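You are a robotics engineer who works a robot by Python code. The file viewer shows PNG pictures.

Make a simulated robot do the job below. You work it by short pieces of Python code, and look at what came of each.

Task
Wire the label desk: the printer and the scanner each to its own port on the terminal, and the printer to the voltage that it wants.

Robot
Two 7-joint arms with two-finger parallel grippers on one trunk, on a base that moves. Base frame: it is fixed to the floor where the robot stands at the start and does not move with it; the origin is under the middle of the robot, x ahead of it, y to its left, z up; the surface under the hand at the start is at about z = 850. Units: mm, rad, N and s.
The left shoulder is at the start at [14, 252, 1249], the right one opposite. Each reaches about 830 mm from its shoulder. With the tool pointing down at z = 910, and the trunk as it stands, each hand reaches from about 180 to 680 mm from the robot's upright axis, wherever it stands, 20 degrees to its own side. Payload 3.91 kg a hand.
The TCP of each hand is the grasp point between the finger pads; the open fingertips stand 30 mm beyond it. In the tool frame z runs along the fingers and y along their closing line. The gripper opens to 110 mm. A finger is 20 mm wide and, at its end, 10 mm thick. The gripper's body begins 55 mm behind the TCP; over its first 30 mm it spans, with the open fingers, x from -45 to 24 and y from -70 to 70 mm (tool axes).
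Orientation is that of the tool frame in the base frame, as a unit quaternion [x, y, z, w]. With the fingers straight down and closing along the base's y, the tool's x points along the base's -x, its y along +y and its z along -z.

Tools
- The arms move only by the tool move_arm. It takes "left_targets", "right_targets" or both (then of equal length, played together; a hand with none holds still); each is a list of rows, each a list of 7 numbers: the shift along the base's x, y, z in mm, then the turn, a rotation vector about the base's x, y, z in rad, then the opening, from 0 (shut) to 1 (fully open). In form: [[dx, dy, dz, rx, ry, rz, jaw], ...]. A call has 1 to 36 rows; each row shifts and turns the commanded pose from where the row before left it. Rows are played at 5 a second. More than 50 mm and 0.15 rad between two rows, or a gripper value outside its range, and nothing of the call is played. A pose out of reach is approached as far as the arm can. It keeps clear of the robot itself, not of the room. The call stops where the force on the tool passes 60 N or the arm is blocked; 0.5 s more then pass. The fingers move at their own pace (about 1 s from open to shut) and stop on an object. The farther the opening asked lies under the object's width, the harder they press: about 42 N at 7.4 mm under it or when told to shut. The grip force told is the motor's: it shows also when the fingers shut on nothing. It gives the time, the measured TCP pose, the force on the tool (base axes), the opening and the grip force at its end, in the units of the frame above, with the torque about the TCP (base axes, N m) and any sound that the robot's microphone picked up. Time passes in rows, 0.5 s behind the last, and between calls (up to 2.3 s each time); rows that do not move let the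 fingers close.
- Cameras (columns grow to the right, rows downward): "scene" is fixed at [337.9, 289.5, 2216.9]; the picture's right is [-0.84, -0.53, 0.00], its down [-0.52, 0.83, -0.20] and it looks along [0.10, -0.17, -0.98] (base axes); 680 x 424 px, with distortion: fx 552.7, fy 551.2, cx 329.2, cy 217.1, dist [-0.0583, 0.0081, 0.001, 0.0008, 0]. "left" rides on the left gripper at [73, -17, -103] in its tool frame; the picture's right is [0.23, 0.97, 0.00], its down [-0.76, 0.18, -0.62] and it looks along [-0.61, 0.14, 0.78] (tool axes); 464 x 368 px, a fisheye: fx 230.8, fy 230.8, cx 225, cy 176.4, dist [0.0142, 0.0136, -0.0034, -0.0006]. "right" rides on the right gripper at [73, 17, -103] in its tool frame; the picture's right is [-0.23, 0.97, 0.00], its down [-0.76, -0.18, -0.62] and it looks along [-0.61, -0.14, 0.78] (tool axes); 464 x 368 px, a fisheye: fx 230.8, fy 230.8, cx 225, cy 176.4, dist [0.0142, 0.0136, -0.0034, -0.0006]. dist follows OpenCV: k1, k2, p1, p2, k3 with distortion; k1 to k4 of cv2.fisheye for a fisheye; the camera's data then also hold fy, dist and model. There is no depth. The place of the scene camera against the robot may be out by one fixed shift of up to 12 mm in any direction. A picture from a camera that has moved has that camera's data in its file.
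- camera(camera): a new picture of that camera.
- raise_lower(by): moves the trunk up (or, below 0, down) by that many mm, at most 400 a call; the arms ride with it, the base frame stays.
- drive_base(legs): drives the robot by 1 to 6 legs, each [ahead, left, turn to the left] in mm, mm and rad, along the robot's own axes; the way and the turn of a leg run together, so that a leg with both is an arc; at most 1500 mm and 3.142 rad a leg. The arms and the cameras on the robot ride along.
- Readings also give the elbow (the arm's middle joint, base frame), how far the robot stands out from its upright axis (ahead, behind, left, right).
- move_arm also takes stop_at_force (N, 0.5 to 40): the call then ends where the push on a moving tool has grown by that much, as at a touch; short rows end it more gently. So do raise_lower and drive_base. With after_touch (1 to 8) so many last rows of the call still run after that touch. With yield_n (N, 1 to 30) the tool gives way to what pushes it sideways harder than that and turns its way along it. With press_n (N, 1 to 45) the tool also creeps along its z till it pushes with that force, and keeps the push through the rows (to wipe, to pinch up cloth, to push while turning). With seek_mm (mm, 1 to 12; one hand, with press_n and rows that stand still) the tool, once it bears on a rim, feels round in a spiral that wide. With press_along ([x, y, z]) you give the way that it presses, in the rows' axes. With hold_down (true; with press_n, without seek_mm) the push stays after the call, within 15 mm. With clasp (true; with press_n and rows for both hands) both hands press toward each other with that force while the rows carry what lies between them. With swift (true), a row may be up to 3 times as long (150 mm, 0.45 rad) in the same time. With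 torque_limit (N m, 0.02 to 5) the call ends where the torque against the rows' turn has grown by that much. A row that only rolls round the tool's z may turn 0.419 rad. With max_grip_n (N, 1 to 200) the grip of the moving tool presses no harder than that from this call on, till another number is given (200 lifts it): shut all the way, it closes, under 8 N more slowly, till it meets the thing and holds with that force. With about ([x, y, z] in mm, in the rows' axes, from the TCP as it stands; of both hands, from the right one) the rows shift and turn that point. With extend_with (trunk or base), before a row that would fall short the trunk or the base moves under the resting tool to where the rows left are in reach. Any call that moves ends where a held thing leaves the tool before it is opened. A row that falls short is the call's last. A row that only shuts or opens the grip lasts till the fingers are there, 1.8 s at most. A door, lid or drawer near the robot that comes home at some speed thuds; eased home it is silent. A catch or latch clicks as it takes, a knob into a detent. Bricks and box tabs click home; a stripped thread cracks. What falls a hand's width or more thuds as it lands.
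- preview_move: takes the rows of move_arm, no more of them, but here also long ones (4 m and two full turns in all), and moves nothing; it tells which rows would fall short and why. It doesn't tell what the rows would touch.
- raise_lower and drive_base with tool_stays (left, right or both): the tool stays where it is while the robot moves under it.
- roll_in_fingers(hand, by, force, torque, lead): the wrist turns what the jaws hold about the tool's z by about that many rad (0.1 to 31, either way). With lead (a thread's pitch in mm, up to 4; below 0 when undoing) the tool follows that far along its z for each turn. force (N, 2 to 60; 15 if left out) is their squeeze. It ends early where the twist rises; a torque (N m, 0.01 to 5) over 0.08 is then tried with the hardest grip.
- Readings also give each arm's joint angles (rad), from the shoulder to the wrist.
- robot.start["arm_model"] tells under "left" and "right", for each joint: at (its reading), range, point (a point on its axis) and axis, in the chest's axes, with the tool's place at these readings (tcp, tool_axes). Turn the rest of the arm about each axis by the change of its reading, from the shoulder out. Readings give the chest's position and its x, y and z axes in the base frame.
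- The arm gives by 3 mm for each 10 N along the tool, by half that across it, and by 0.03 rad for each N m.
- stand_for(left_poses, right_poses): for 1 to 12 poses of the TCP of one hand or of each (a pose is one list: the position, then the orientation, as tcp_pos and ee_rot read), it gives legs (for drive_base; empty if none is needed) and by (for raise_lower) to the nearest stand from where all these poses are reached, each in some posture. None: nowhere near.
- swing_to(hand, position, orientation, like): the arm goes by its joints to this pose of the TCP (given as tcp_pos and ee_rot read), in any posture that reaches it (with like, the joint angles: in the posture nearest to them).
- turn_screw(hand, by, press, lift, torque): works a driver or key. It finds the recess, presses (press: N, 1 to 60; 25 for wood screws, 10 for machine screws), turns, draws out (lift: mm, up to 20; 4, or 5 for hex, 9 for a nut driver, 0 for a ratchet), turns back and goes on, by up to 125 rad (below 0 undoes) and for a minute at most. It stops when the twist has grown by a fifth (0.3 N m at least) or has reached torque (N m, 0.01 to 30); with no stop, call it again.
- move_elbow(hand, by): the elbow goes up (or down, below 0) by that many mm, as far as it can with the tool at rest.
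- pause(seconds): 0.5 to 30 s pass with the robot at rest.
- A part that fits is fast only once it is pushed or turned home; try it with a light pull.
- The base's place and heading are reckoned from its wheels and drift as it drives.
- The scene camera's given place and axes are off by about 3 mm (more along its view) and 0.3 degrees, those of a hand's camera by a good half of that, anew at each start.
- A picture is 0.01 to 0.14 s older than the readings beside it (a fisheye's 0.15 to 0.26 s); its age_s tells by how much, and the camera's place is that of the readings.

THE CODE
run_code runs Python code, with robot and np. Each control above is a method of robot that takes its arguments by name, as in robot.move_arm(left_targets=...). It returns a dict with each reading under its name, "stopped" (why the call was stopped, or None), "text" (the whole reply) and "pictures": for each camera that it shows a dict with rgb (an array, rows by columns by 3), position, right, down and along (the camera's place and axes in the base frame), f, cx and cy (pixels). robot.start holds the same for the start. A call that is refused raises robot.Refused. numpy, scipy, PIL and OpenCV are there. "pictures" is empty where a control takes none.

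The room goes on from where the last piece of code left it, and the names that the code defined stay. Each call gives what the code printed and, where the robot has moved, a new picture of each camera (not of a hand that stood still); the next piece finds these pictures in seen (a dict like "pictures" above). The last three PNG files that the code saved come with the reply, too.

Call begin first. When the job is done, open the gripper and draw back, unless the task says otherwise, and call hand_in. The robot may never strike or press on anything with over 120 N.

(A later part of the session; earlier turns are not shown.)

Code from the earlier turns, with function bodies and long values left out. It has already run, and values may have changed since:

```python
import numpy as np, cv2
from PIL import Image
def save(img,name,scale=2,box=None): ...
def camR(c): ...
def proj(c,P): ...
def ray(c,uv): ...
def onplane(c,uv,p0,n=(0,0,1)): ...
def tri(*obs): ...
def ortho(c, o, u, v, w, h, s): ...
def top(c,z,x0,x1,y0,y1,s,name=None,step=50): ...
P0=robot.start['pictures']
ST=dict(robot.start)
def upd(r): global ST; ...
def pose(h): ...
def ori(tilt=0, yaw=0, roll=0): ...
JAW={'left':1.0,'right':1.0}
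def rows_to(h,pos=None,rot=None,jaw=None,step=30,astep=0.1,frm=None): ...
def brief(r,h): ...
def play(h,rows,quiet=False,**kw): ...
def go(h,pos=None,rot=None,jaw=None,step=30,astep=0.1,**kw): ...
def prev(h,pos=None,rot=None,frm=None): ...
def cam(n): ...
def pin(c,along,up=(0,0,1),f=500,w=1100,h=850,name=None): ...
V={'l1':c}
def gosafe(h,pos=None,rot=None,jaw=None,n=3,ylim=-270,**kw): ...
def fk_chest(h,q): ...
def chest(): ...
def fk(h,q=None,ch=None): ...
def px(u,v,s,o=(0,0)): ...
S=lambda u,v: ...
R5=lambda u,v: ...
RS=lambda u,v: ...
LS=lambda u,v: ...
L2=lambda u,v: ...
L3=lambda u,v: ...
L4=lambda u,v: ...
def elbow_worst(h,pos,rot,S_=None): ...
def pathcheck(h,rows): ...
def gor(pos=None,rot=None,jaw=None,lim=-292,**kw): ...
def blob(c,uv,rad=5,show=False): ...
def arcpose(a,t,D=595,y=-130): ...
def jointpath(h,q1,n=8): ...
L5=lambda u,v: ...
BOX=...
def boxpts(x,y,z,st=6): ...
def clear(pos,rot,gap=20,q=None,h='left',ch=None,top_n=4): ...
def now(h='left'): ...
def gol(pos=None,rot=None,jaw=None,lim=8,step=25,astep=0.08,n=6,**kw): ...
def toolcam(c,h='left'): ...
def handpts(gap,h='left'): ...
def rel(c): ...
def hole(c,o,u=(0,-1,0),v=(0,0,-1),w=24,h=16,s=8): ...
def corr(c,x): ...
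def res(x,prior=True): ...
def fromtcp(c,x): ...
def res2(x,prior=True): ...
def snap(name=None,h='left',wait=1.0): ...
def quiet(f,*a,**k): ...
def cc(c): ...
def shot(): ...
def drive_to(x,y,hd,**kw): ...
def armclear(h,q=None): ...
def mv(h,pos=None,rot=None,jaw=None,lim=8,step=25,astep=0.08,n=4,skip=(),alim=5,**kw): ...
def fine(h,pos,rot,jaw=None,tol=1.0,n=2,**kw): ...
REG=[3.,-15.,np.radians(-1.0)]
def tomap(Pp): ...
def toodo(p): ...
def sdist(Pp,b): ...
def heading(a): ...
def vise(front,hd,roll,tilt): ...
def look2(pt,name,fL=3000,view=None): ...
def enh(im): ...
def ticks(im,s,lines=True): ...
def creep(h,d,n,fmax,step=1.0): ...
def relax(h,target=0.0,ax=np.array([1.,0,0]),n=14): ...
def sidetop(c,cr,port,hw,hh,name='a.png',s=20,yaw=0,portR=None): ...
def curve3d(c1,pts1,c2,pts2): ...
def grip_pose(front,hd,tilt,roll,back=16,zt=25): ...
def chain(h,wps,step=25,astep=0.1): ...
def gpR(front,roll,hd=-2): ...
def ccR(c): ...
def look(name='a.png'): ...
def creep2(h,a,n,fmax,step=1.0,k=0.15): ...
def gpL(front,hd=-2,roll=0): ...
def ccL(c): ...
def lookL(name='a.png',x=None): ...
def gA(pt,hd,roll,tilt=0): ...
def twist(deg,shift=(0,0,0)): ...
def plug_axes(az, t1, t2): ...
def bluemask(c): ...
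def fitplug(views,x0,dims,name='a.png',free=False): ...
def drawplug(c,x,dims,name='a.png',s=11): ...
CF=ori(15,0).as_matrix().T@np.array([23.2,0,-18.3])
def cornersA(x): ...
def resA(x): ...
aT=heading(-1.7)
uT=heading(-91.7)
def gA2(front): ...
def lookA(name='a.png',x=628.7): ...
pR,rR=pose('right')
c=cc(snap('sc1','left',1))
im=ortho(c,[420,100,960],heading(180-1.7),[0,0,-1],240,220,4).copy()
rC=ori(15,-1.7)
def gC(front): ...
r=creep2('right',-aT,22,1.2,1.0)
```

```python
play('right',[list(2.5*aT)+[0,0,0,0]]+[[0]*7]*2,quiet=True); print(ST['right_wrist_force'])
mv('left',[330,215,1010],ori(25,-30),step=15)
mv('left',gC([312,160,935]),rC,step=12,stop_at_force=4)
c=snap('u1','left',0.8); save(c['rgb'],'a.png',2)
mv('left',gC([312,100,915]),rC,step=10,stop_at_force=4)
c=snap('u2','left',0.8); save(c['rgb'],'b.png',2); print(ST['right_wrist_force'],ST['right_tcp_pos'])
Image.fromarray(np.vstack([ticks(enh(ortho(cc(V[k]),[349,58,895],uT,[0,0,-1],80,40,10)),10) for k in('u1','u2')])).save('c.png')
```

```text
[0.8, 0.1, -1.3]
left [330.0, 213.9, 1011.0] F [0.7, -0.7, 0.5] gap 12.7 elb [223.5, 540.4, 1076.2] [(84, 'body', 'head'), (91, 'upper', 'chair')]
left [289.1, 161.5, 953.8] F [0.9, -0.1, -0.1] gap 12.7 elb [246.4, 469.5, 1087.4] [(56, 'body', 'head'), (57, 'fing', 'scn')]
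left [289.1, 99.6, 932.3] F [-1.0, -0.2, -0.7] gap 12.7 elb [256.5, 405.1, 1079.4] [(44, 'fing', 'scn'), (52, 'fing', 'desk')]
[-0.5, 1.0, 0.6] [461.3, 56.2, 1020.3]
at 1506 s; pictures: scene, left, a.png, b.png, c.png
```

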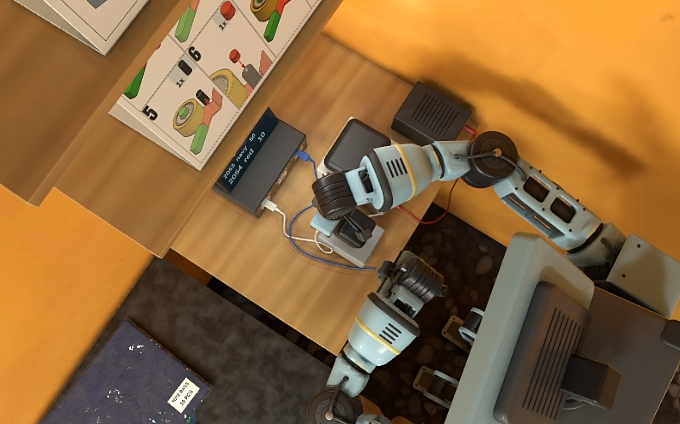

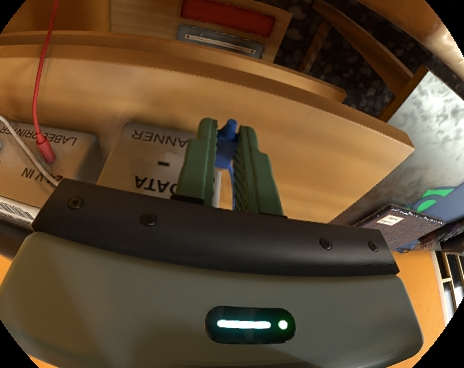

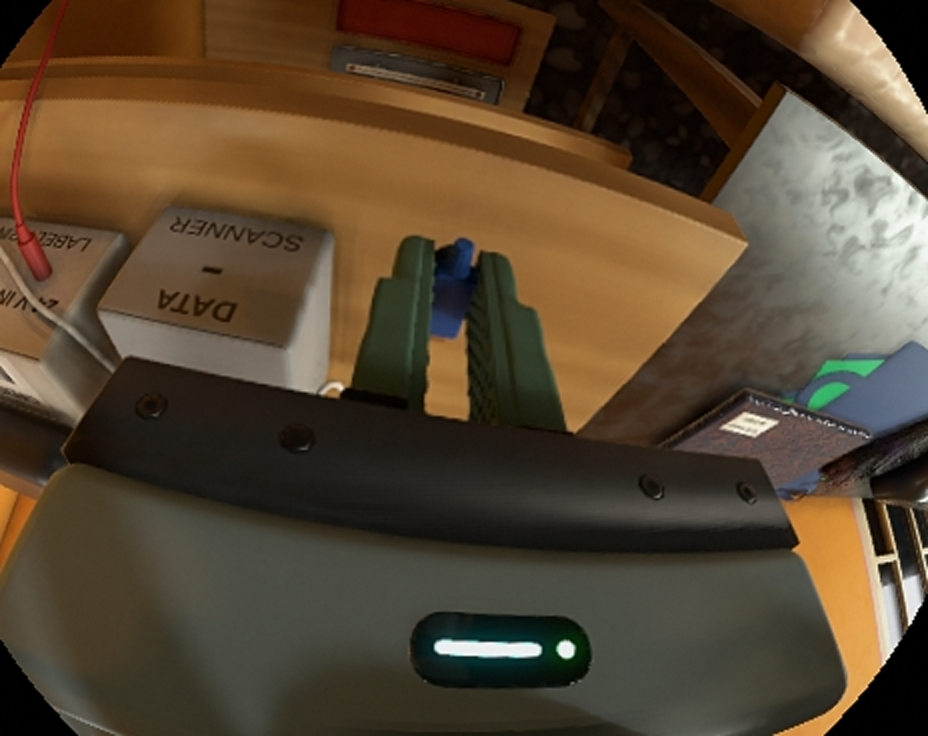

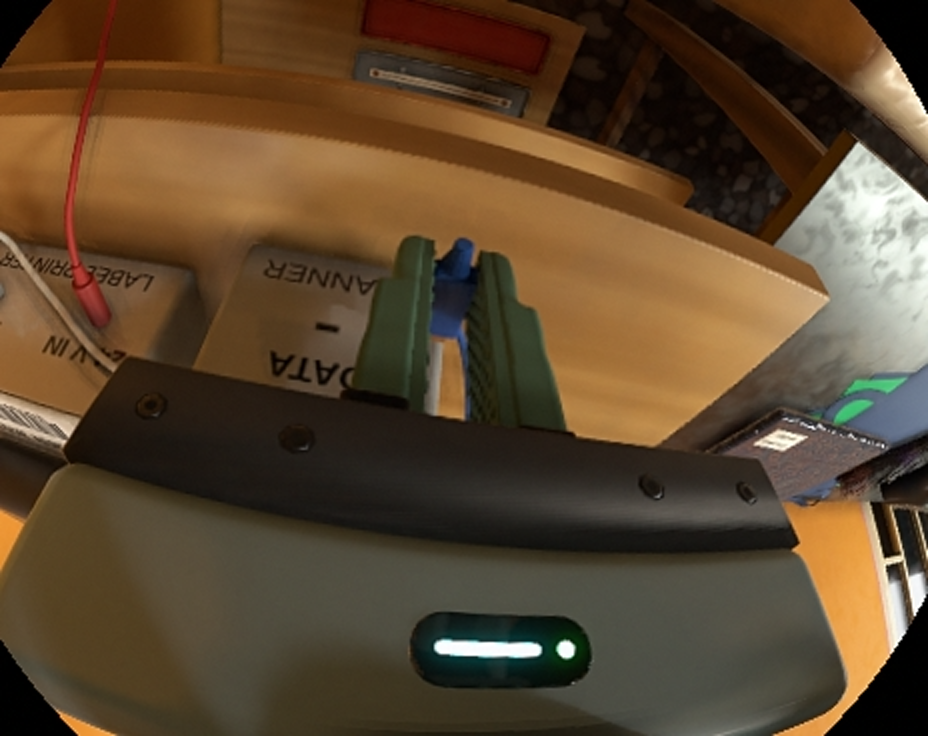

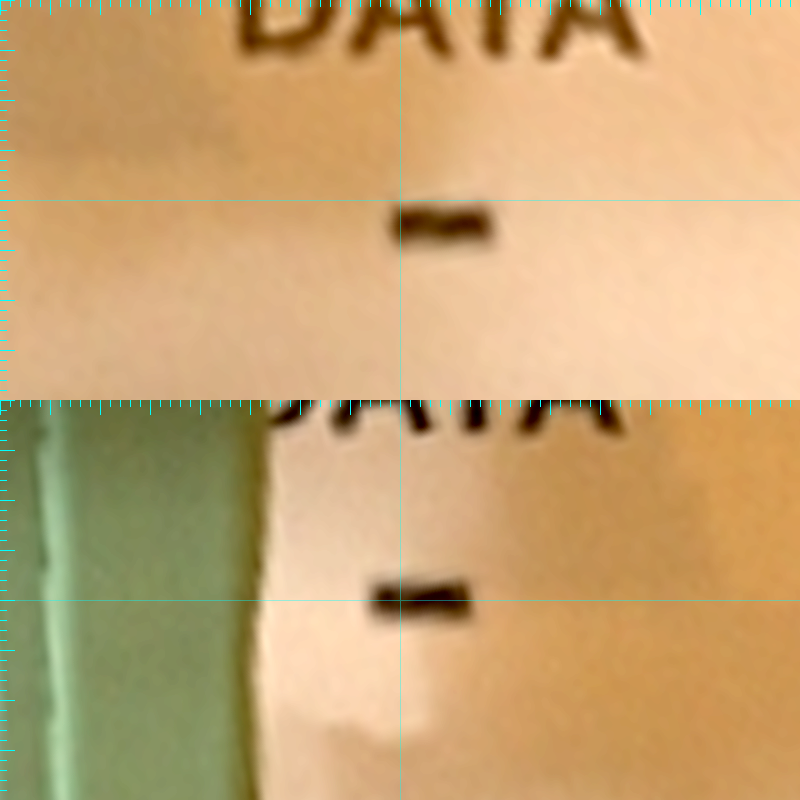

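```python
c=cc(V['u1']); a=onplane(c,(171/2,207/2),849); b=onplane(c,(331/2,230/2),849); print(a,b,np.degrees(np.arctan2(a[0]-b[0],b[1]-a[1])))
a=onplane(c,(104/2,311/2),929); b=onplane(c,(287/2,346/2),929); print(a,b,np.degrees(np.arctan2(a[0]-b[0],b[1]-a[1])))
mv('left',gC([320,60,897]),rC,step=8,stop_at_force=4)
mv('left',gC([329,56,896]),rC,step=4,stop_at_force=3,lim=5); fine('left',gC([329,56,896]),rC)
def lookC(name='a.png',x=347):
    c=ccL(snap('pp','left',0.7)); pL,rL_=c['tcp']; fr=pL+rL_.as_matrix()@CF; tip=fr+6.7*aT; t2=tip+aT*(x-tip[0])
    im=ticks(enh(ortho(c,t2,uT,[0,0,-1],50,50,16)),16); cv2.rectangle(im,(400-66,400-20),(400+66,400+20),(0,255,255),1); o=np.array(c['position'])
    for q in (np.array([tip+sg*4.15*uT+[0,0,1.25] for sg in(-1,1)]),np.array([fr+sg*6.8*uT+[0,0,4] for sg in(-1,1)])):
        q=[o+(p-o)*((t2-o)@aT)/((p-o)@aT) for p in q]; q=[(int(400+16*(p-t2)@uT),int(400-16*(p-t2)[2])) for p in q]; cv2.line(im,q[0],q[1],(255,0,255),1)
    Image.fromarray(im).save(name); print('tip',tip.round(1))
lookC()
```

```text
[349.62616883   7.55949959 849.        ] [351.82724918 103.52956567 849.        ] -1.3138524791582282
[346.09263276  12.68227719 929.        ] [347.82312225 104.14810943 929.        ] -1.0838792391399255
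left [295.5, 59.1, 914.7] F [1.4, 0.1, -0.4] gap 12.7 elb [250.9, 368.0, 1071.6] [(34, 'fing', 'desk'), (36, 'fing', 'scn')]
left [308.3, 57.7, 916.4] F [1.0, 1.3, -0.4] gap 12.7 elb [253.2, 366.8, 1070.1] [(24, 'fing', 'scn'), (33, 'body', 'head')]
left fine [307.1, 57.3, 913.6] [0.0, -0.6, 0.3]
tip [336.9  56.4 895.4]
at 1512 s; pictures: scene, left, a.png
```

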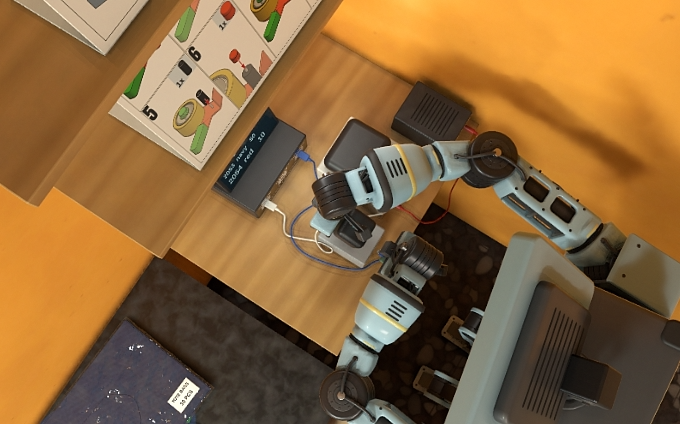

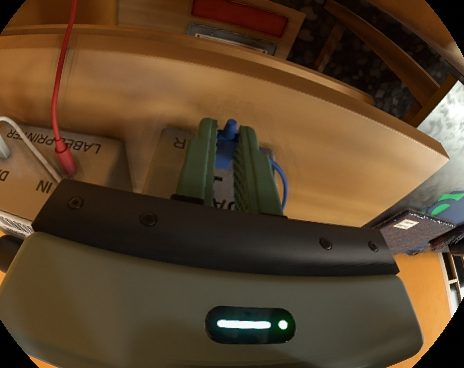

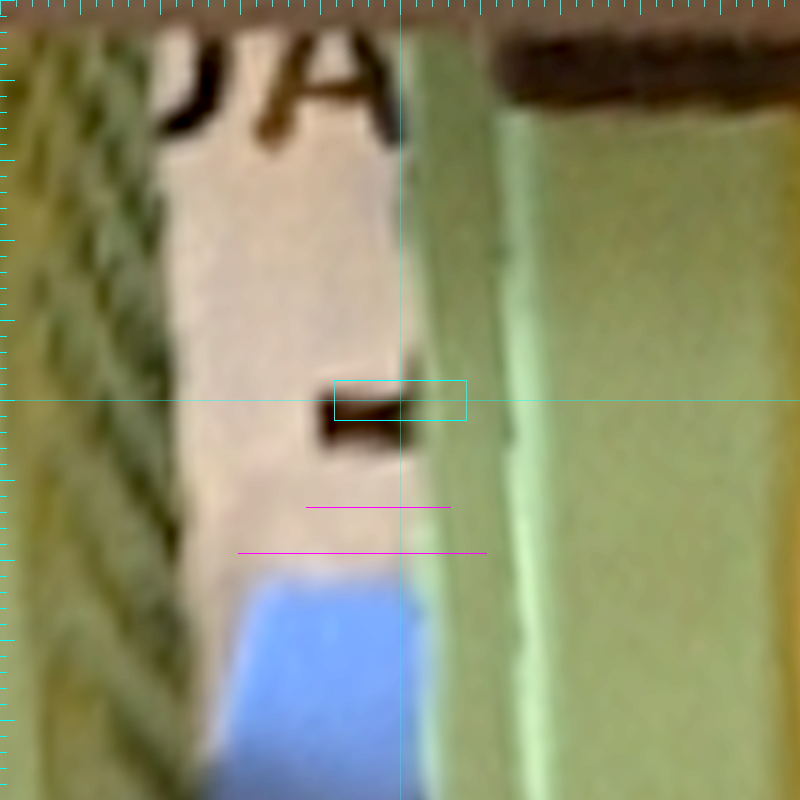

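```python
aT=heading(-1.4); uT=heading(-91.4)
r=creep2('left',aT,3,2.5,2.0)
lookC('a.png')
r=creep2('left',aT,10,2.5,0.8)
lookC('b.png',x=pose('left')[0][0]+29.9)
```

```text
2.0 [309.0, 57.9, 911.4] [ 0.1 -0.  -0.3] [0.0, 0.04, -0.02] []
4.0 [310.1, 57.5, 912.7] [-0.1 -0.6 -0.4] [0.03, 0.0, -0.03] []
6.0 [314.0, 57.3, 911.6] [-0.4  0.2  0.7] [-0.02, -0.01, -0.02] []
tip [344.1  56.5 893.5]
0.8 [314.2, 57.3, 911.8] [-0.2  0.2 -0.2] [0.01, 0.0, 0.02] []
1.6 [315.2, 56.9, 913.0] [ 0.2  0.1 -0.4] [0.02, 0.01, -0.02] []
2.4000000000000004 [315.2, 56.9, 913.0] [-0.  -0.  -0.2] [0.01, 0.0, -0.01] []
3.2 [315.5, 57.3, 913.0] [-1.9 -0.4 -0.5] [-0.03, 0.06, -0.07] []
4.0 [315.6, 57.4, 913.0] [-3.3  0.3  0. ] [0.05, 0.08, 0.04] []
tip [345.5  56.6 894.7]
at 1521 s; pictures: scene, left, a.png, b.png
```

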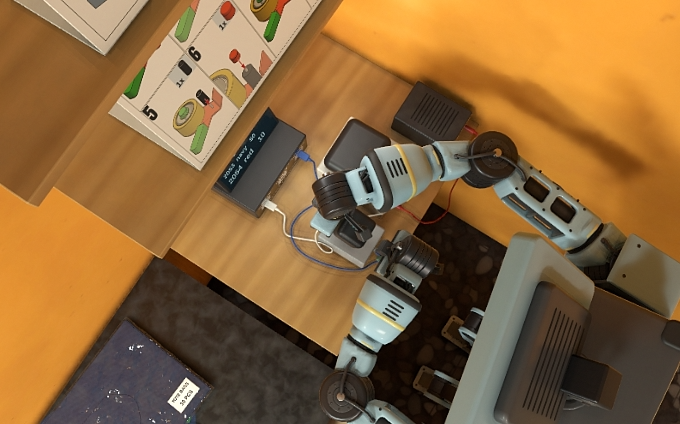

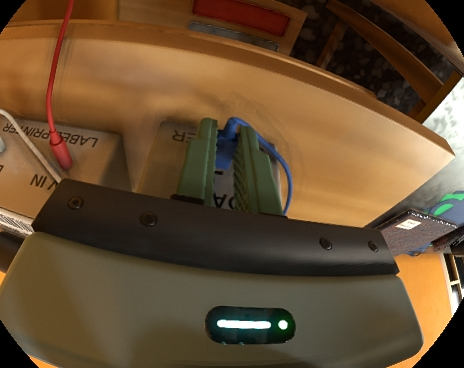

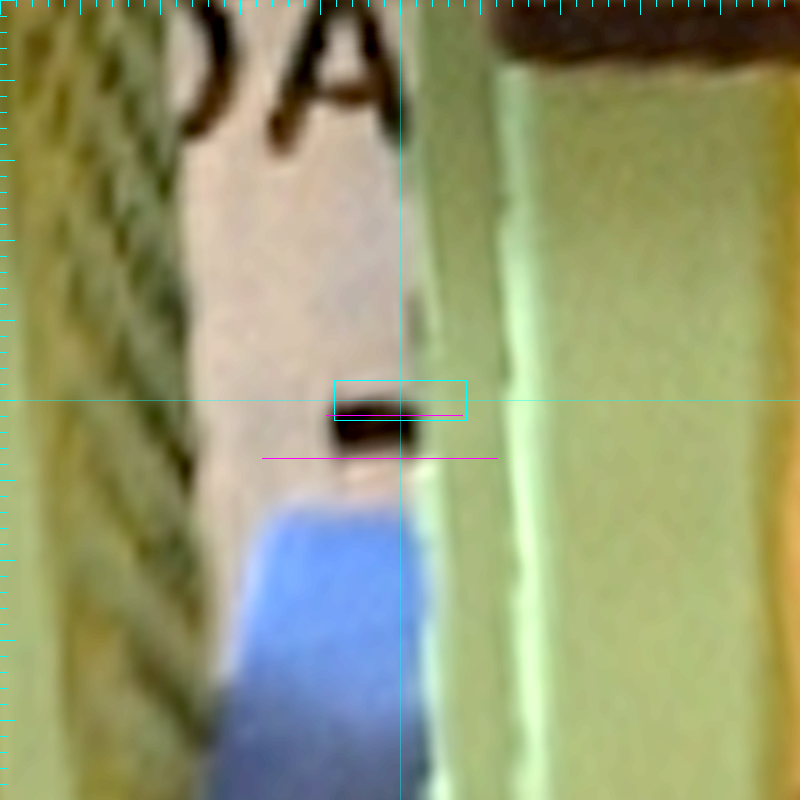

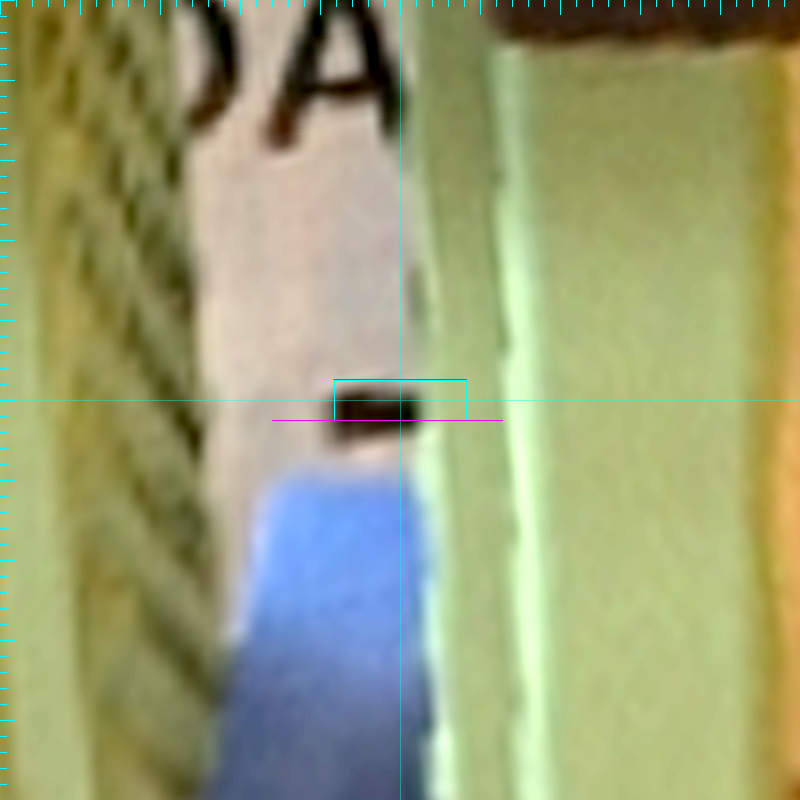

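```python
Image.fromarray(np.hstack([cv2.resize(enh(V[k]['rgb'][112:192,200:255]),None,fx=8,fy=8,interpolation=cv2.INTER_CUBIC) for k in('m4','u2','pp')])).save('a.png')
```

```text
at 1521 s; pictures: a.png
```

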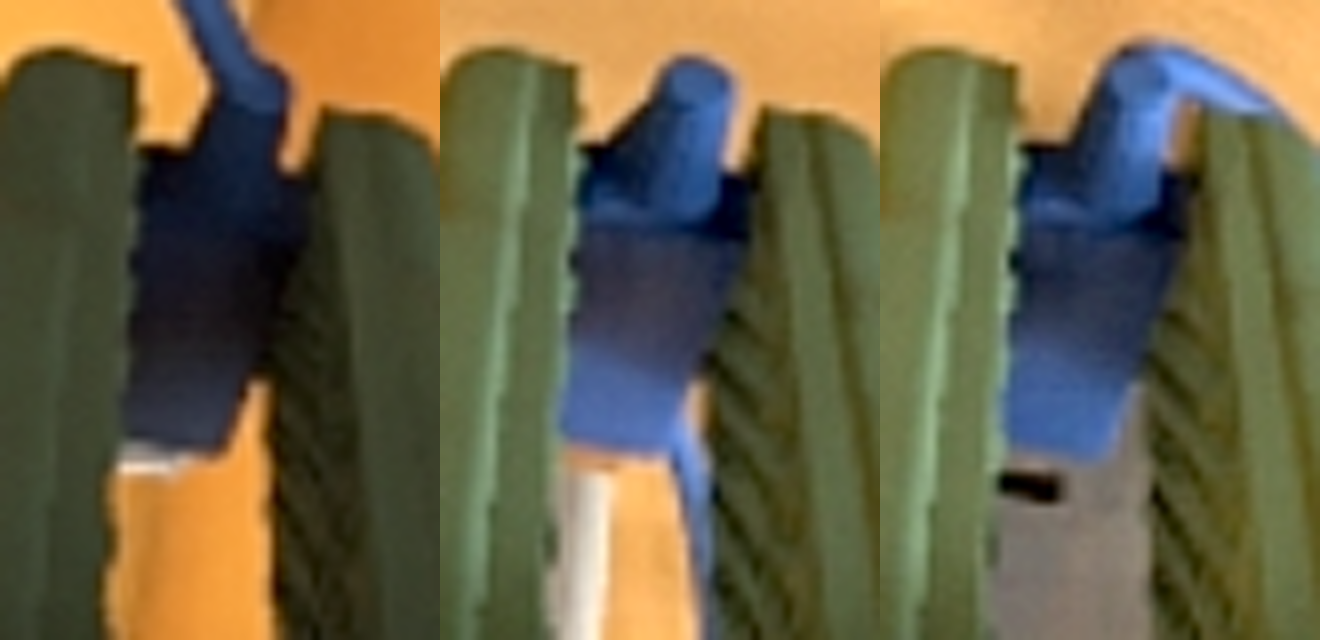

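```python
play('left',[list(-2.8*aT)+[0,0,0,0]]+[[0]*7]*2,quiet=True)
play('left',[[0,0,2.2,0,0,0,0]]+[[0]*7]*3,quiet=True)
r=creep2('left',aT,7,3.5,0.7,k=0.2)
lookC('b.png',x=345.3)
```

```text
0.7 [314.1, 57.6, 915.2] [-0.2  0.4  0.2] [-0.01, 0.02, 0.03] []
1.4 [315.3, 57.1, 914.5] [-1.1  0.6 -2.1] [0.01, 0.1, -0.02] []
2.0999999999999996 [315.7, 57.3, 914.5] [-1.6 -0.5 -3.1] [0.0, 0.12, -0.07] []
2.8 [315.9, 57.9, 913.6] [-2.7  0.6 -1.4] [0.02, 0.12, 0.0] []
3.5 [316.1, 57.8, 913.6] [-3.7  0.8 -1.2] [0.01, 0.1, 0.05] []
tip [346.   57.  895.3]
at 1529 s; pictures: scene, b.png
```

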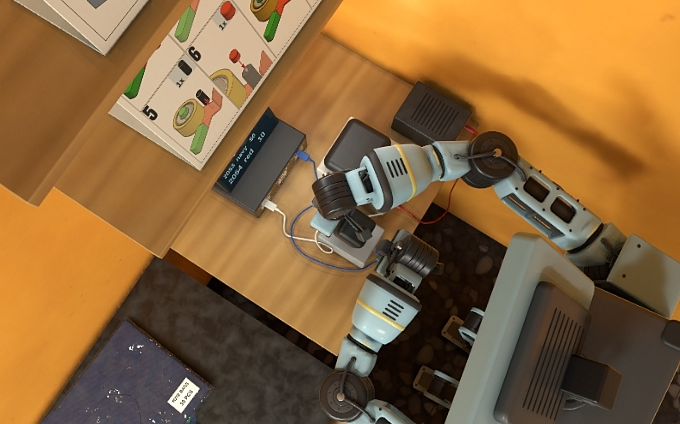

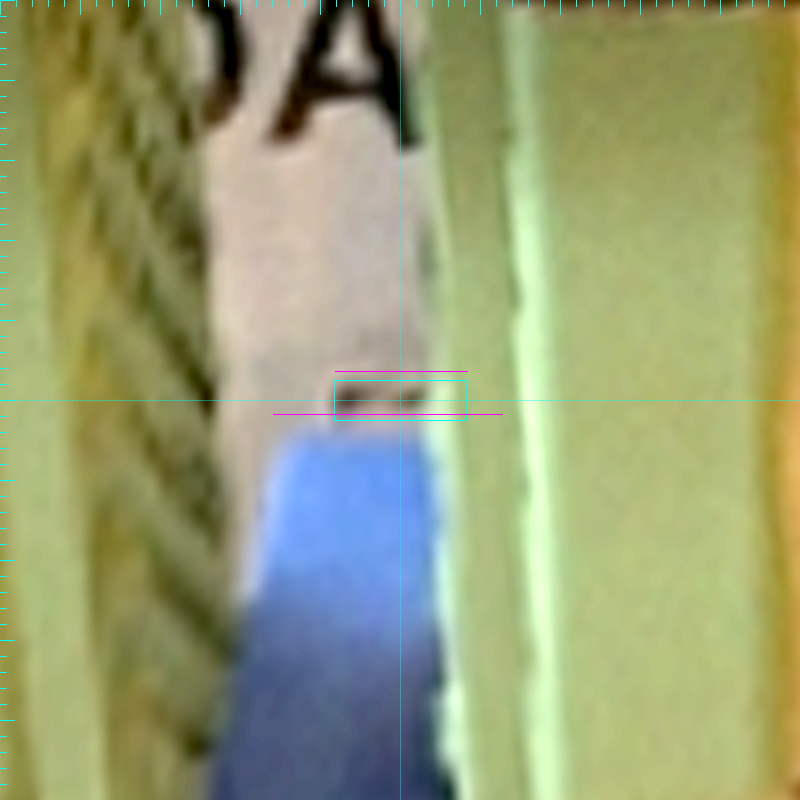

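```python
r=creep2('right',-aT,5,0.9,0.6)
for i in range(14):
    r=creep2('left',aT,1,13,0.7,k=0.15); print('    right',r['right_wrist_force'])
    if 'heard' in r['text'] or -np.array(r['left_mean force'])@aT>13: break
lookC('b.png',x=345.3)
```

```text
0.6 [461.0, 56.3, 1020.4] [0.1 0.1 0.2] [-0.01, 0.01, 0.02] []
1.2 [460.2, 53.7, 1021.6] [ 2.8 -0.4  0.5] [0.0, -0.04, -0.01] []
0.7 [316.3, 57.7, 913.6] [-4.  1. -1.] [0.02, 0.09, 0.01] []
    right [3.1, 0.6, 0.7]
0.7 [316.4, 57.7, 913.7] [-5.   1.2 -2.9] [0.05, 0.21, 0.0] []
    right [3.2, -0.3, -0.2]
0.7 [317.6, 56.9, 913.1] [-6.2  0.6  0.4] [0.03, 0.07, 0.05] []
    right [3.6, 0.4, 1.3]
0.7 [317.6, 56.9, 913.1] [-6.4  0.9  1. ] [0.02, 0.07, 0.03] []
    right [3.8, -0.4, 1.7]
0.7 [317.5, 57.1, 914.3] [-6.7  0.5  1.1] [0.0, 0.11, -0.03] []
    right [3.6, -0.2, 0.8]
0.7 [317.9, 57.1, 914.3] [-7.9  0.2  1.1] [0.02, 0.08, -0.03] []
    right [4.9, -0.5, 1.9]
0.7 [318.9, 57.3, 914.5] [-10.1   1.3   1.4] [0.03, 0.15, 0.03] []
    right [4.3, -0.1, 0.4]
0.7 [319.1, 57.4, 914.6] [-9.8 -0.2 -0.9] [-0.01, 0.21, -0.03] []
    right [3.8, -0.2, 0.5]
0.7 [321.7, 56.9, 913.5] [-8.1  0.5  1.2] [0.02, 0.14, 0.0] ['heard: snap']
    right [3.8, 0.1, 1.2]
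tip [351.6  56.  895.2]
at 1539 s; pictures: scene, left, b.png
```

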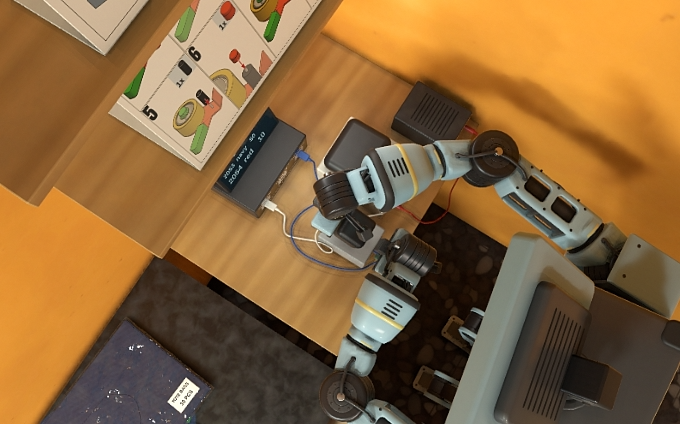

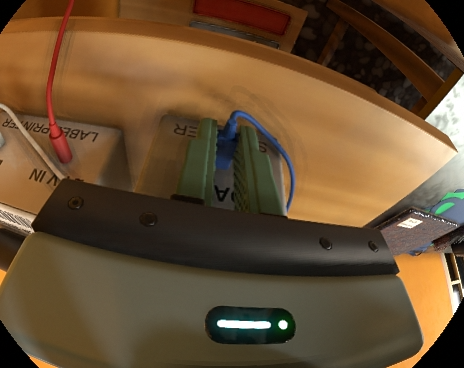

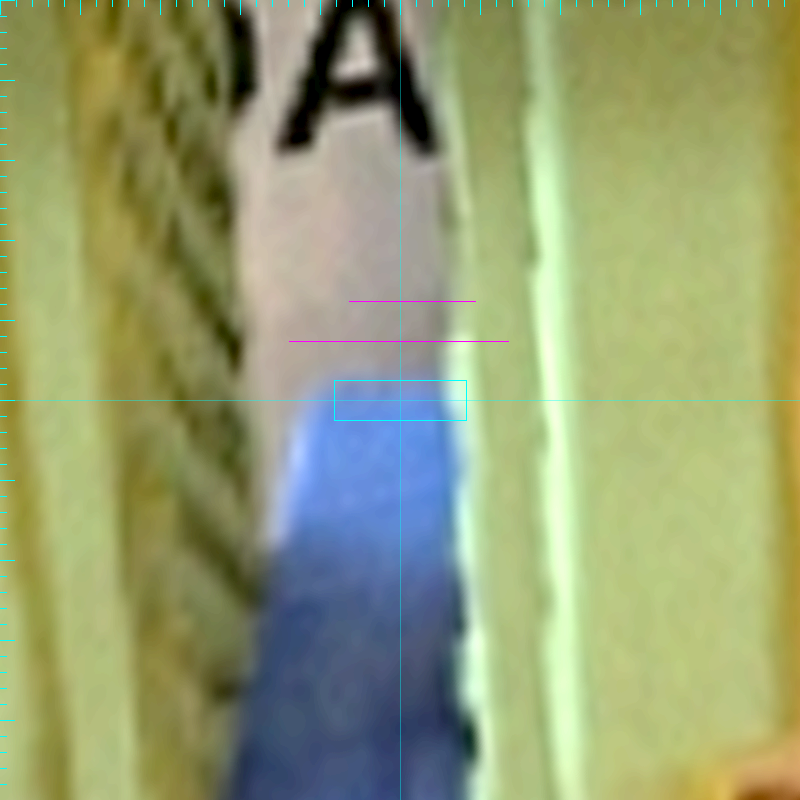

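```python
r=creep2('left',aT,7,12.0,0.6); print('right',r['right_wrist_force'])
r=play('left',[list(-2.5*aT)+[0,0,0,0]]+[[0]*7]*3,quiet=True); print(r['left_mean force'])
r=play('right',[list(3*aT)+[0,0,0,0]]*4+[[0]*7]*2,quiet=True); print(r['right_wrist_force'],r['left_wrist_force'],r['left_tcp_pos'])
for i in range(16):
    r=play('left',[list(-0.6*aT)+[0,0,0,0]]+[[0]*7]*3,quiet=True); F=np.array(r['left_mean force'])
    print(i,r['left_tcp_pos'],F.round(1),[l for l in r['text'].split('\n') if 'heard' in l])
    if F@aT>2.0: break
r=play('left',[list(1.5*aT)+[0,0,0,0]]+[[0]*7]*3,quiet=True); print(r['left_mean force'],r['left_tcp_pos'])
r=play('left',[[0,0,0,0,0,0,0.2]]*5,quiet=True); print(r['left_finger_gap'],r['left_wrist_force'])
pL,rL_=pose('left'); zt=rL_.as_matrix()[:,2]
mv('left',pL-32*zt,rL_,lim=-5,step=6,stop_at_force=4)
c=snap('u5','left',0.7); save(c['rgb'],'a.png',5,(140,60,340,220))
```

```text
0.6 [321.3, 57.3, 913.1] [-8.2 -0.9 -0.8] [0.03, 0.19, 0.0] []
1.2 [321.5, 57.2, 913.1] [-6.9 -0.2  0.8] [-0.03, 0.1, 0.03] []
1.7999999999999998 [321.8, 57.3, 913.1] [-9.2 -0.5  0.8] [0.0, 0.2, -0.07] []
2.4 [323.3, 58.1, 913.4] [-11.5   0.7   1.1] [0.04, 0.21, 0.03] []
3.0 [323.3, 58.1, 913.5] [-11.6   1.7   1.6] [0.03, 0.15, -0.04] []
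3.6 [323.3, 58.3, 913.5] [-11.9  -0.8   0.7] [0.0, 0.18, -0.06] []
4.2 [323.4, 58.2, 913.5] [-12.6   0.5   1.2] [0.03, 0.21, -0.04] []
right [4.9, -0.6, 0.7]
[-8.05, -0.22, 1.13]
[0.3, 0.3, 0.7] [-7.9, 0.9, 0.5] [323.3, 58.2, 913.4]
0 [323.4, 58.1, 913.4] [-6.1  0.  -1. ] []
1 [323.3, 58.2, 913.3] [-4.8 -0.7  0.3] []
2 [323.4, 58.2, 913.4] [-5.5 -1.1 -1.9] []
3 [323.3, 58.2, 913.3] [-3.8 -0.1  0.1] []
4 [323.2, 58.1, 913.2] [-1.   0.1  1.1] []
5 [323.2, 58.1, 913.2] [-0.1  0.4  2.6] []
6 [323.1, 58.1, 913.1] [ 3.2 -1.6  0.6] []
[0.45, -0.1, 0.5] [323.2, 58.1, 913.2]
21.6 [-0.4, -0.7, -0.5]
left [316.1, 56.8, 943.3] F [0.2, -1.0, 0.3] gap 21.6 elb [255.6, 365.2, 1087.6] [(15, 'fing', 'scn'), (26, 'body', 'head')]
at 1560 s; pictures: scene, right, left, a.png
```

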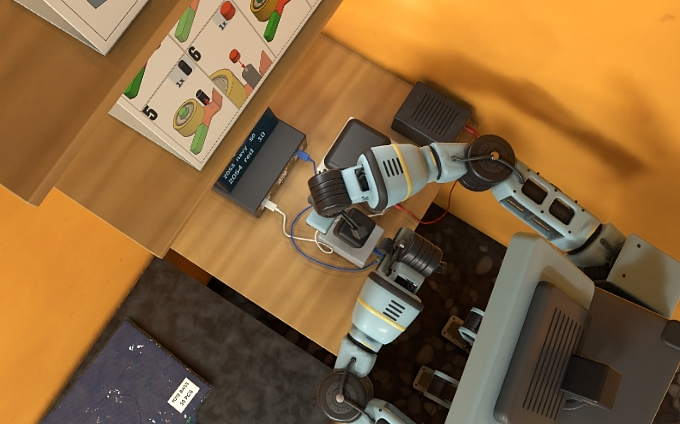

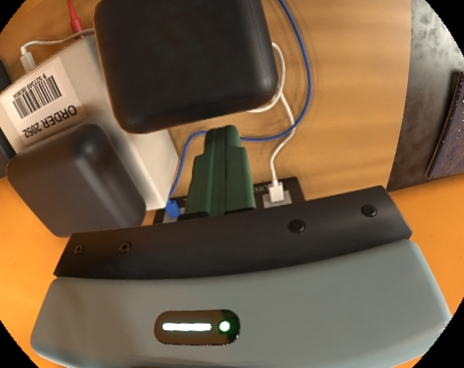

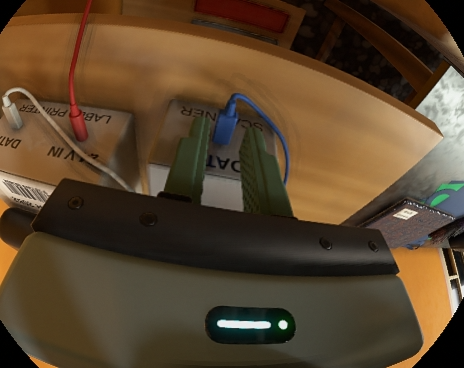

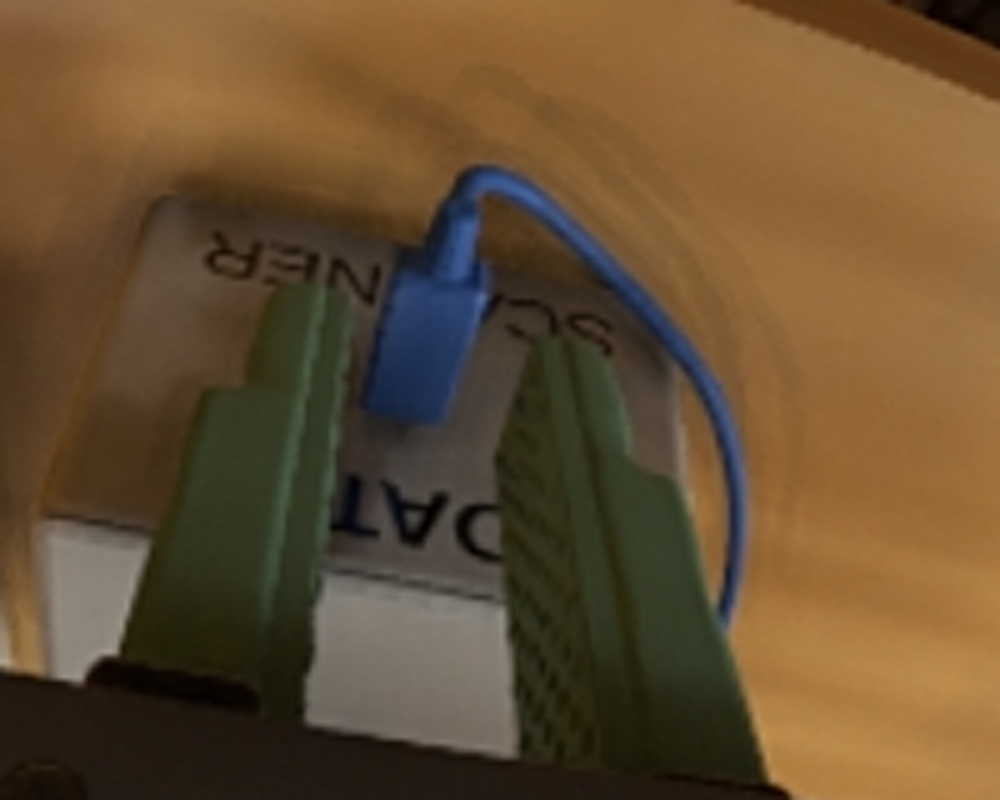

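```python
mv('left',[280,120,1010],ori(20,-10),step=15)
mv('left',[300,320,1090],ori(25,-30),step=20)
mv('right',[478,56,1105],ori(0,0),step=12,lim=5)
mv('right',[530,15,1100],ori(0,0),step=15)
mv('right',[540,15,1060],ori(5,0),step=15)
c=ccR(snap('f1','right',0.8)); a=top(c,899,570,650,-90,120,5,step=0)
mv('right',[500,-10,1105],ori(0,0),step=15)
mv('right',[415,-20,1105],ori(0,0),step=15)
c=ccR(snap('f2','right',0.8)); b=top(c,899,260,400,-370,110,2.1875,step=0)
Image.fromarray(np.vstack([a[:,:1048],b[:,:1048]])).save('a.png'); save(c['rgb'],'b.png',3,(20,0,400,180))
```

```text
left [279.1, 121.3, 1010.4] F [0.4, -0.6, -0.2] gap 21.6 elb [260.0, 429.9, 1146.4] [(76, 'fing', 'head'), (77, 'fing', 'scn')]
left [300.9, 320.5, 1088.9] F [-0.1, 0.9, 0.0] gap 21.6 elb [156.6, 642.9, 1163.7] [(141, 'upper', 'chair'), (155, 'fore', 'chair')]
right [477.3, 55.8, 1104.7] F [-0.7, 0.0, 0.9] gap 0.0 elb [239.1, -125.8, 1224.0] [(31, 'fing', 'head'), (76, 'fore', 'shelf')]
right [530.9, 13.1, 1099.5] F [0.3, -0.6, -0.5] gap 0.0 elb [237.0, -56.4, 1226.4] [(41, 'fore', 'shelf'), (50, 'wrist', 'shelf')]
right [540.8, 17.6, 1060.1] F [-0.5, -0.1, 0.1] gap 0.0 elb [245.6, -104.0, 1202.5] [(62, 'fing', 'lid'), (79, 'fore', 'shelf')]
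right [499.1, -11.5, 1106.1] F [-0.3, -0.2, 1.0] gap 0.0 elb [234.3, -159.0, 1225.1] [(53, 'fing', 'head'), (58, 'fore', 'shelf')]
right [414.0, -18.3, 1104.8] F [0.7, -0.5, -0.1] gap 0.0 elb [211.7, -238.9, 1218.0] [(38, 'fing', 'head'), (70, 'fore', 'wallR')]
at 1577 s; pictures: scene, right, left, a.png, b.png
```

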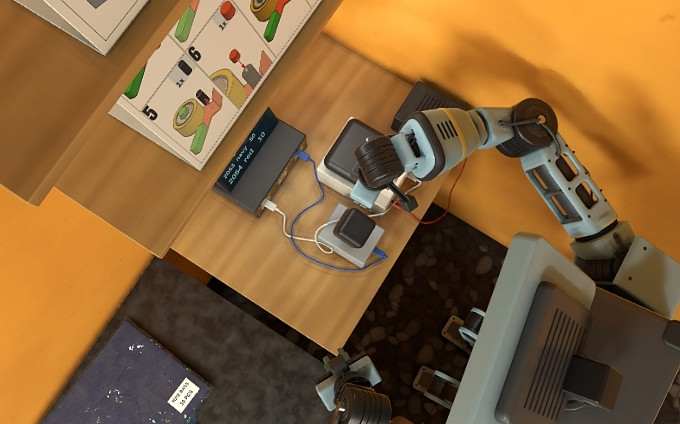

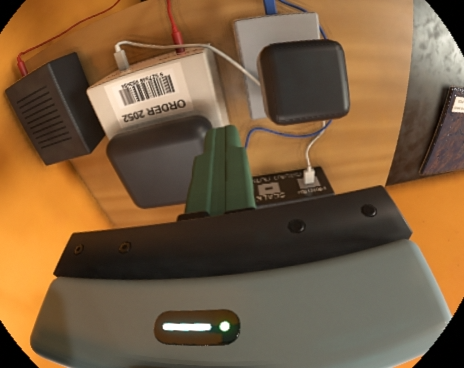

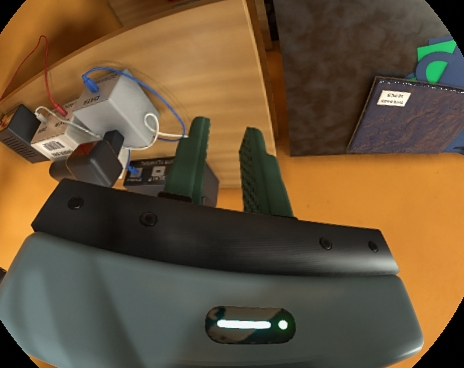

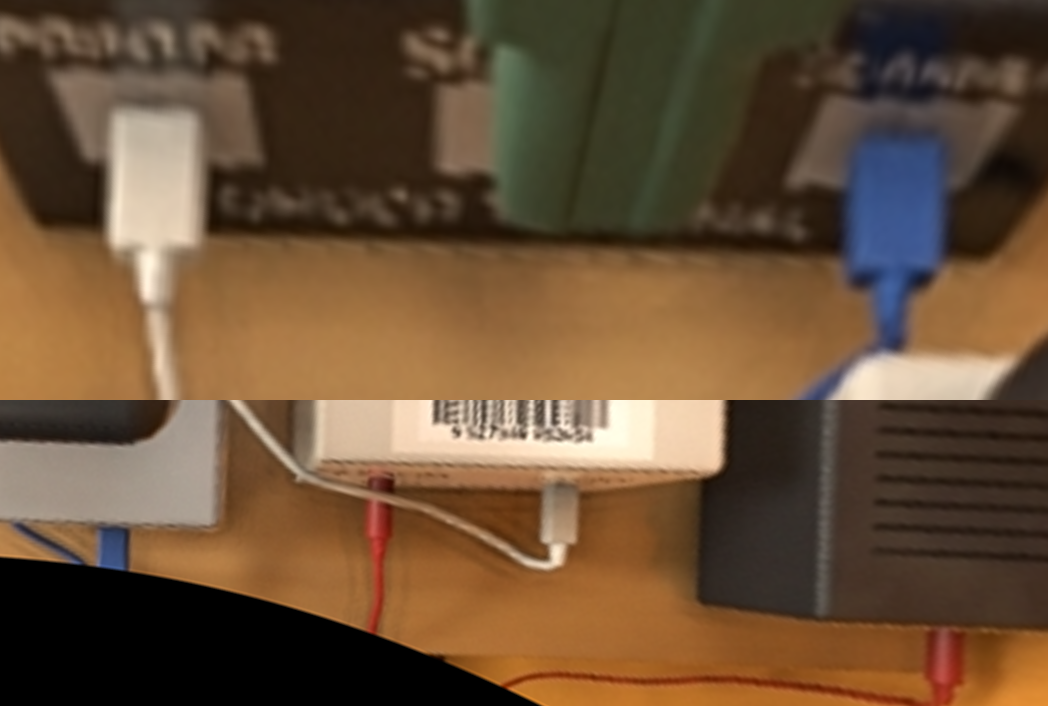

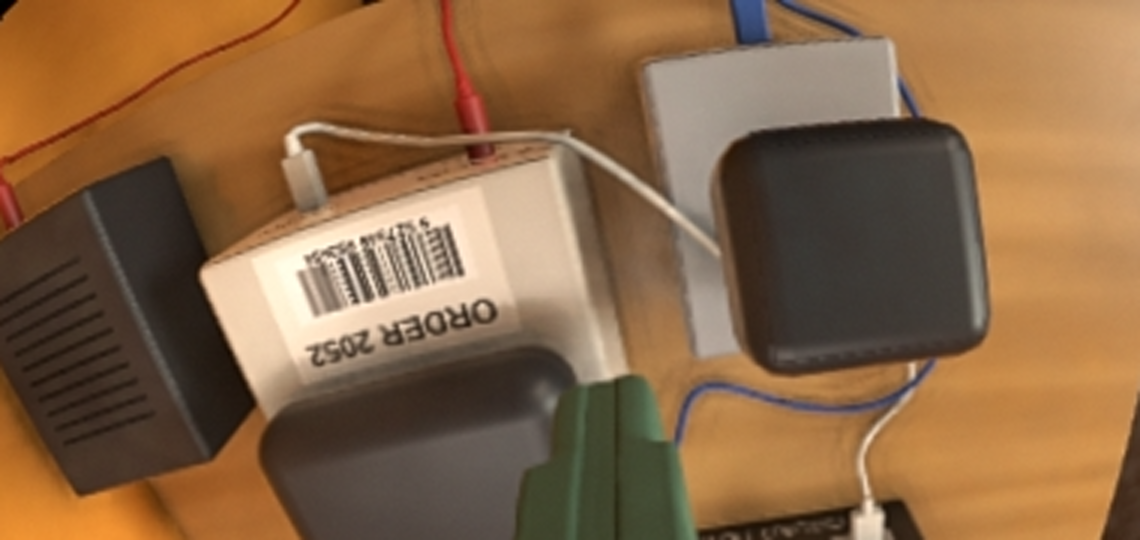

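```python
mv('right',[410,10,1140],ori(10,0),step=20)
drive_to(-340,150,-0.024)
r=upd(robot.move_arm(left_targets=[[0,0,0,0,0,0,1.0]]*7,right_targets=[[0,0,0,0,0,0,1.0]]*7)); JAW['left']=JAW['right']=1.0
print(r['left_finger_gap'],r['right_finger_gap'],r['left_tcp_pos'],r['right_tcp_pos'],now('left')[:2],now('right')[:2])
upd(robot.pause(seconds=3))
cs=cam('scene'); s0=P0['scene']
box=(195,55,505,295)
f=lambda c:cv2.resize(c['rgb'][box[1]:box[3],box[0]:box[2]],None,fx=3,fy=3,interpolation=cv2.INTER_CUBIC)
Image.fromarray(f(cs)).save('a.png'); Image.fromarray(f(s0)).save('b.png')
ref=V['s4']
def shift(pt,z,ref,hw=9):
    u,v=pt; t=cv2.resize(cv2.cvtColor(ref['rgb'][v-hw:v+hw+1,u-hw:u+hw+1],cv2.COLOR_RGB2GRAY),None,fx=4,fy=4,interpolation=cv2.INTER_CUBIC)
    s=cv2.resize(cv2.cvtColor(cs['rgb'][v-hw-20:v+hw+21,u-hw-20:u+hw+21],cv2.COLOR_RGB2GRAY),None,fx=4,fy=4,interpolation=cv2.INTER_CUBIC)
    m=cv2.matchTemplate(s,t,cv2.TM_CCOEFF_NORMED); _,sc,_,loc=cv2.minMaxLoc(m); d=np.array(loc)/4-20
    return (onplane(cs,(u+d[0],v+d[1]),z)-onplane(cs,(u,v),z)).round(1)[:2],round(sc,2)
for nm,pt,z in (('term R',(314,140),935),('term L',(266,216),935),('printer',(320,168),950),('printer2',(352,119),950),('scanner',(356,229),1040),('psu',(419,83),926)):
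    print(nm,'start',shift(pt,z,s0),'s4',shift(pt,z,ref))
```

```text
right [410.0, 10.1, 1139.6] F [0.0, 1.1, 0.3] gap 0.0 elb [207.4, -233.7, 1237.1] [(59, 'fing', 'head'), (76, 'fore', 'wallR')]
drive None [-352.3, 150.1, -0.033] dt 2.2 [587.0, 284.0, 574.0, 444.0] []
109.9 109.7 [88.3, 318.1, 1090.0] [196.0, 5.1, 1139.8] [(119, 'fing', 'chair'), (140, 'upper', 'chair')] [(68, 'fore', 'wallR'), (73, 'upper', 'wallR')]
term R start (array([26.7,  2.4]), 0.96) s4 (array([26.7,  2.4]), 0.97)
term L start (array([47.2,  3.2]), 0.69) s4 (array([31.7,  2.8]), 0.91)
printer start (array([ 0.3, -0.5]), 0.94) s4 (array([ 0.3, -0.5]), 0.95)
printer2 start (array([ 0.3, -0.5]), 0.87) s4 (array([0., 0.]), 0.84)
scanner start (array([3.2, 0. ]), 0.98) s4 (array([ 3. , -0.7]), 0.96)
psu start (array([ 3.8, -8.9]), 0.84) s4 (array([0., 0.]), 0.99)
at 1586 s; pictures: scene, right, left, a.png, b.png
```

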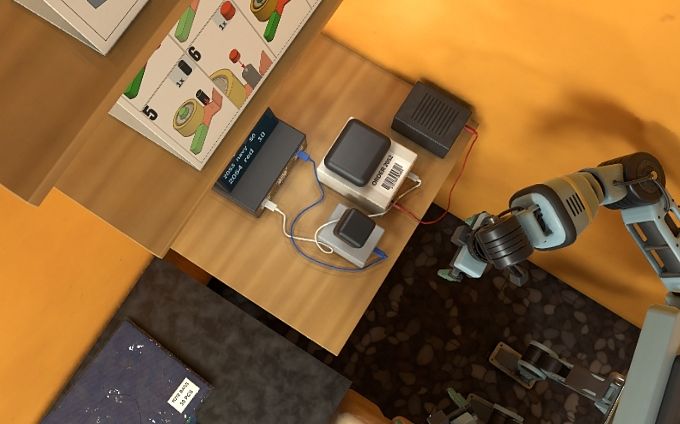

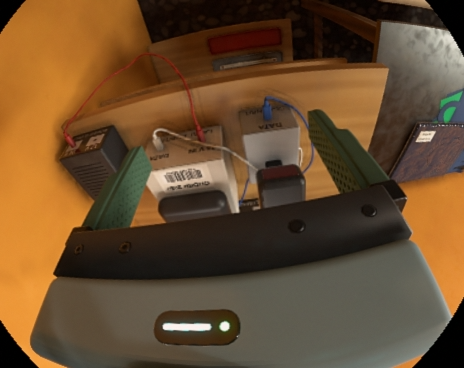

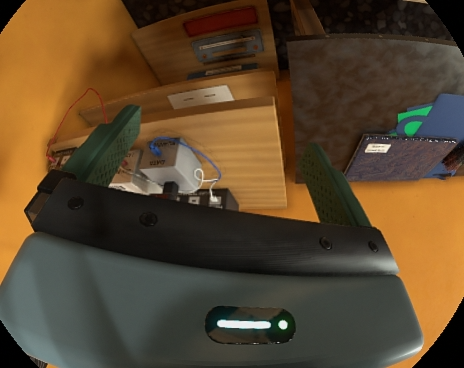

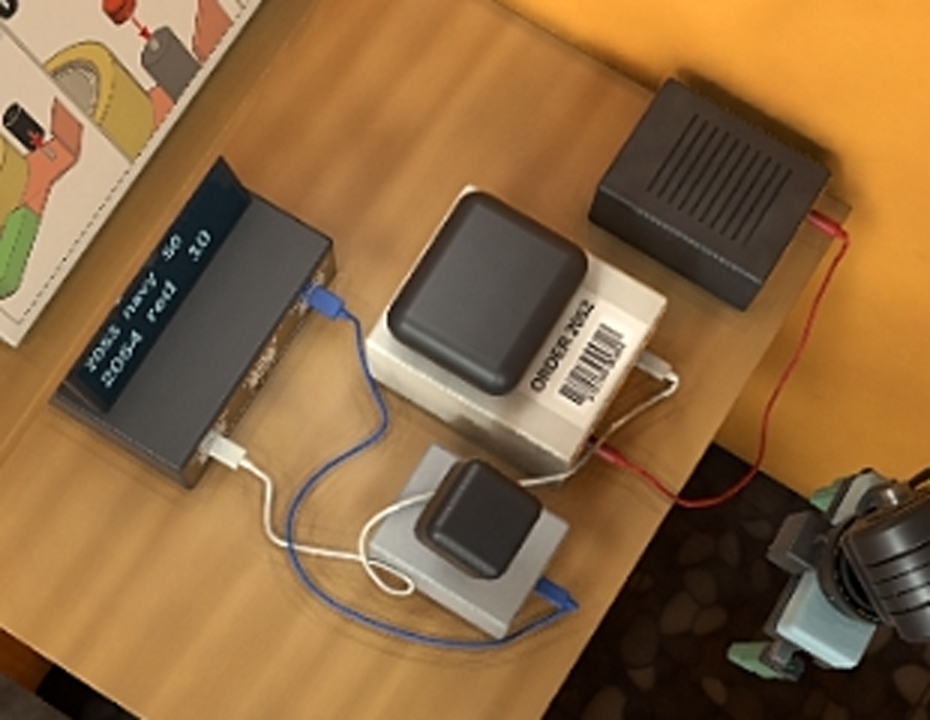

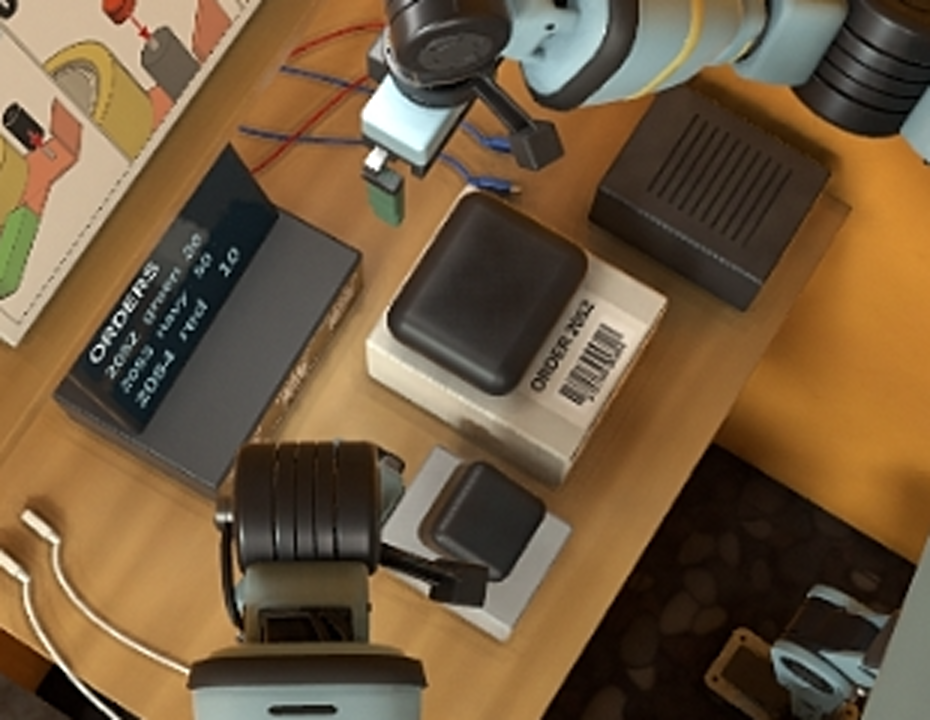

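```python
r = robot.camera(camera="scene")
from PIL import Image
im = Image.fromarray(r["pictures"]["scene"]["rgb"])
im = im.resize((im.width*2, im.height*2), Image.LANCZOS)
im.save("final_scene.png")
print(r["text"][:1500])
```

```text
taken
at 1586 s; pictures: final_scene.png
```

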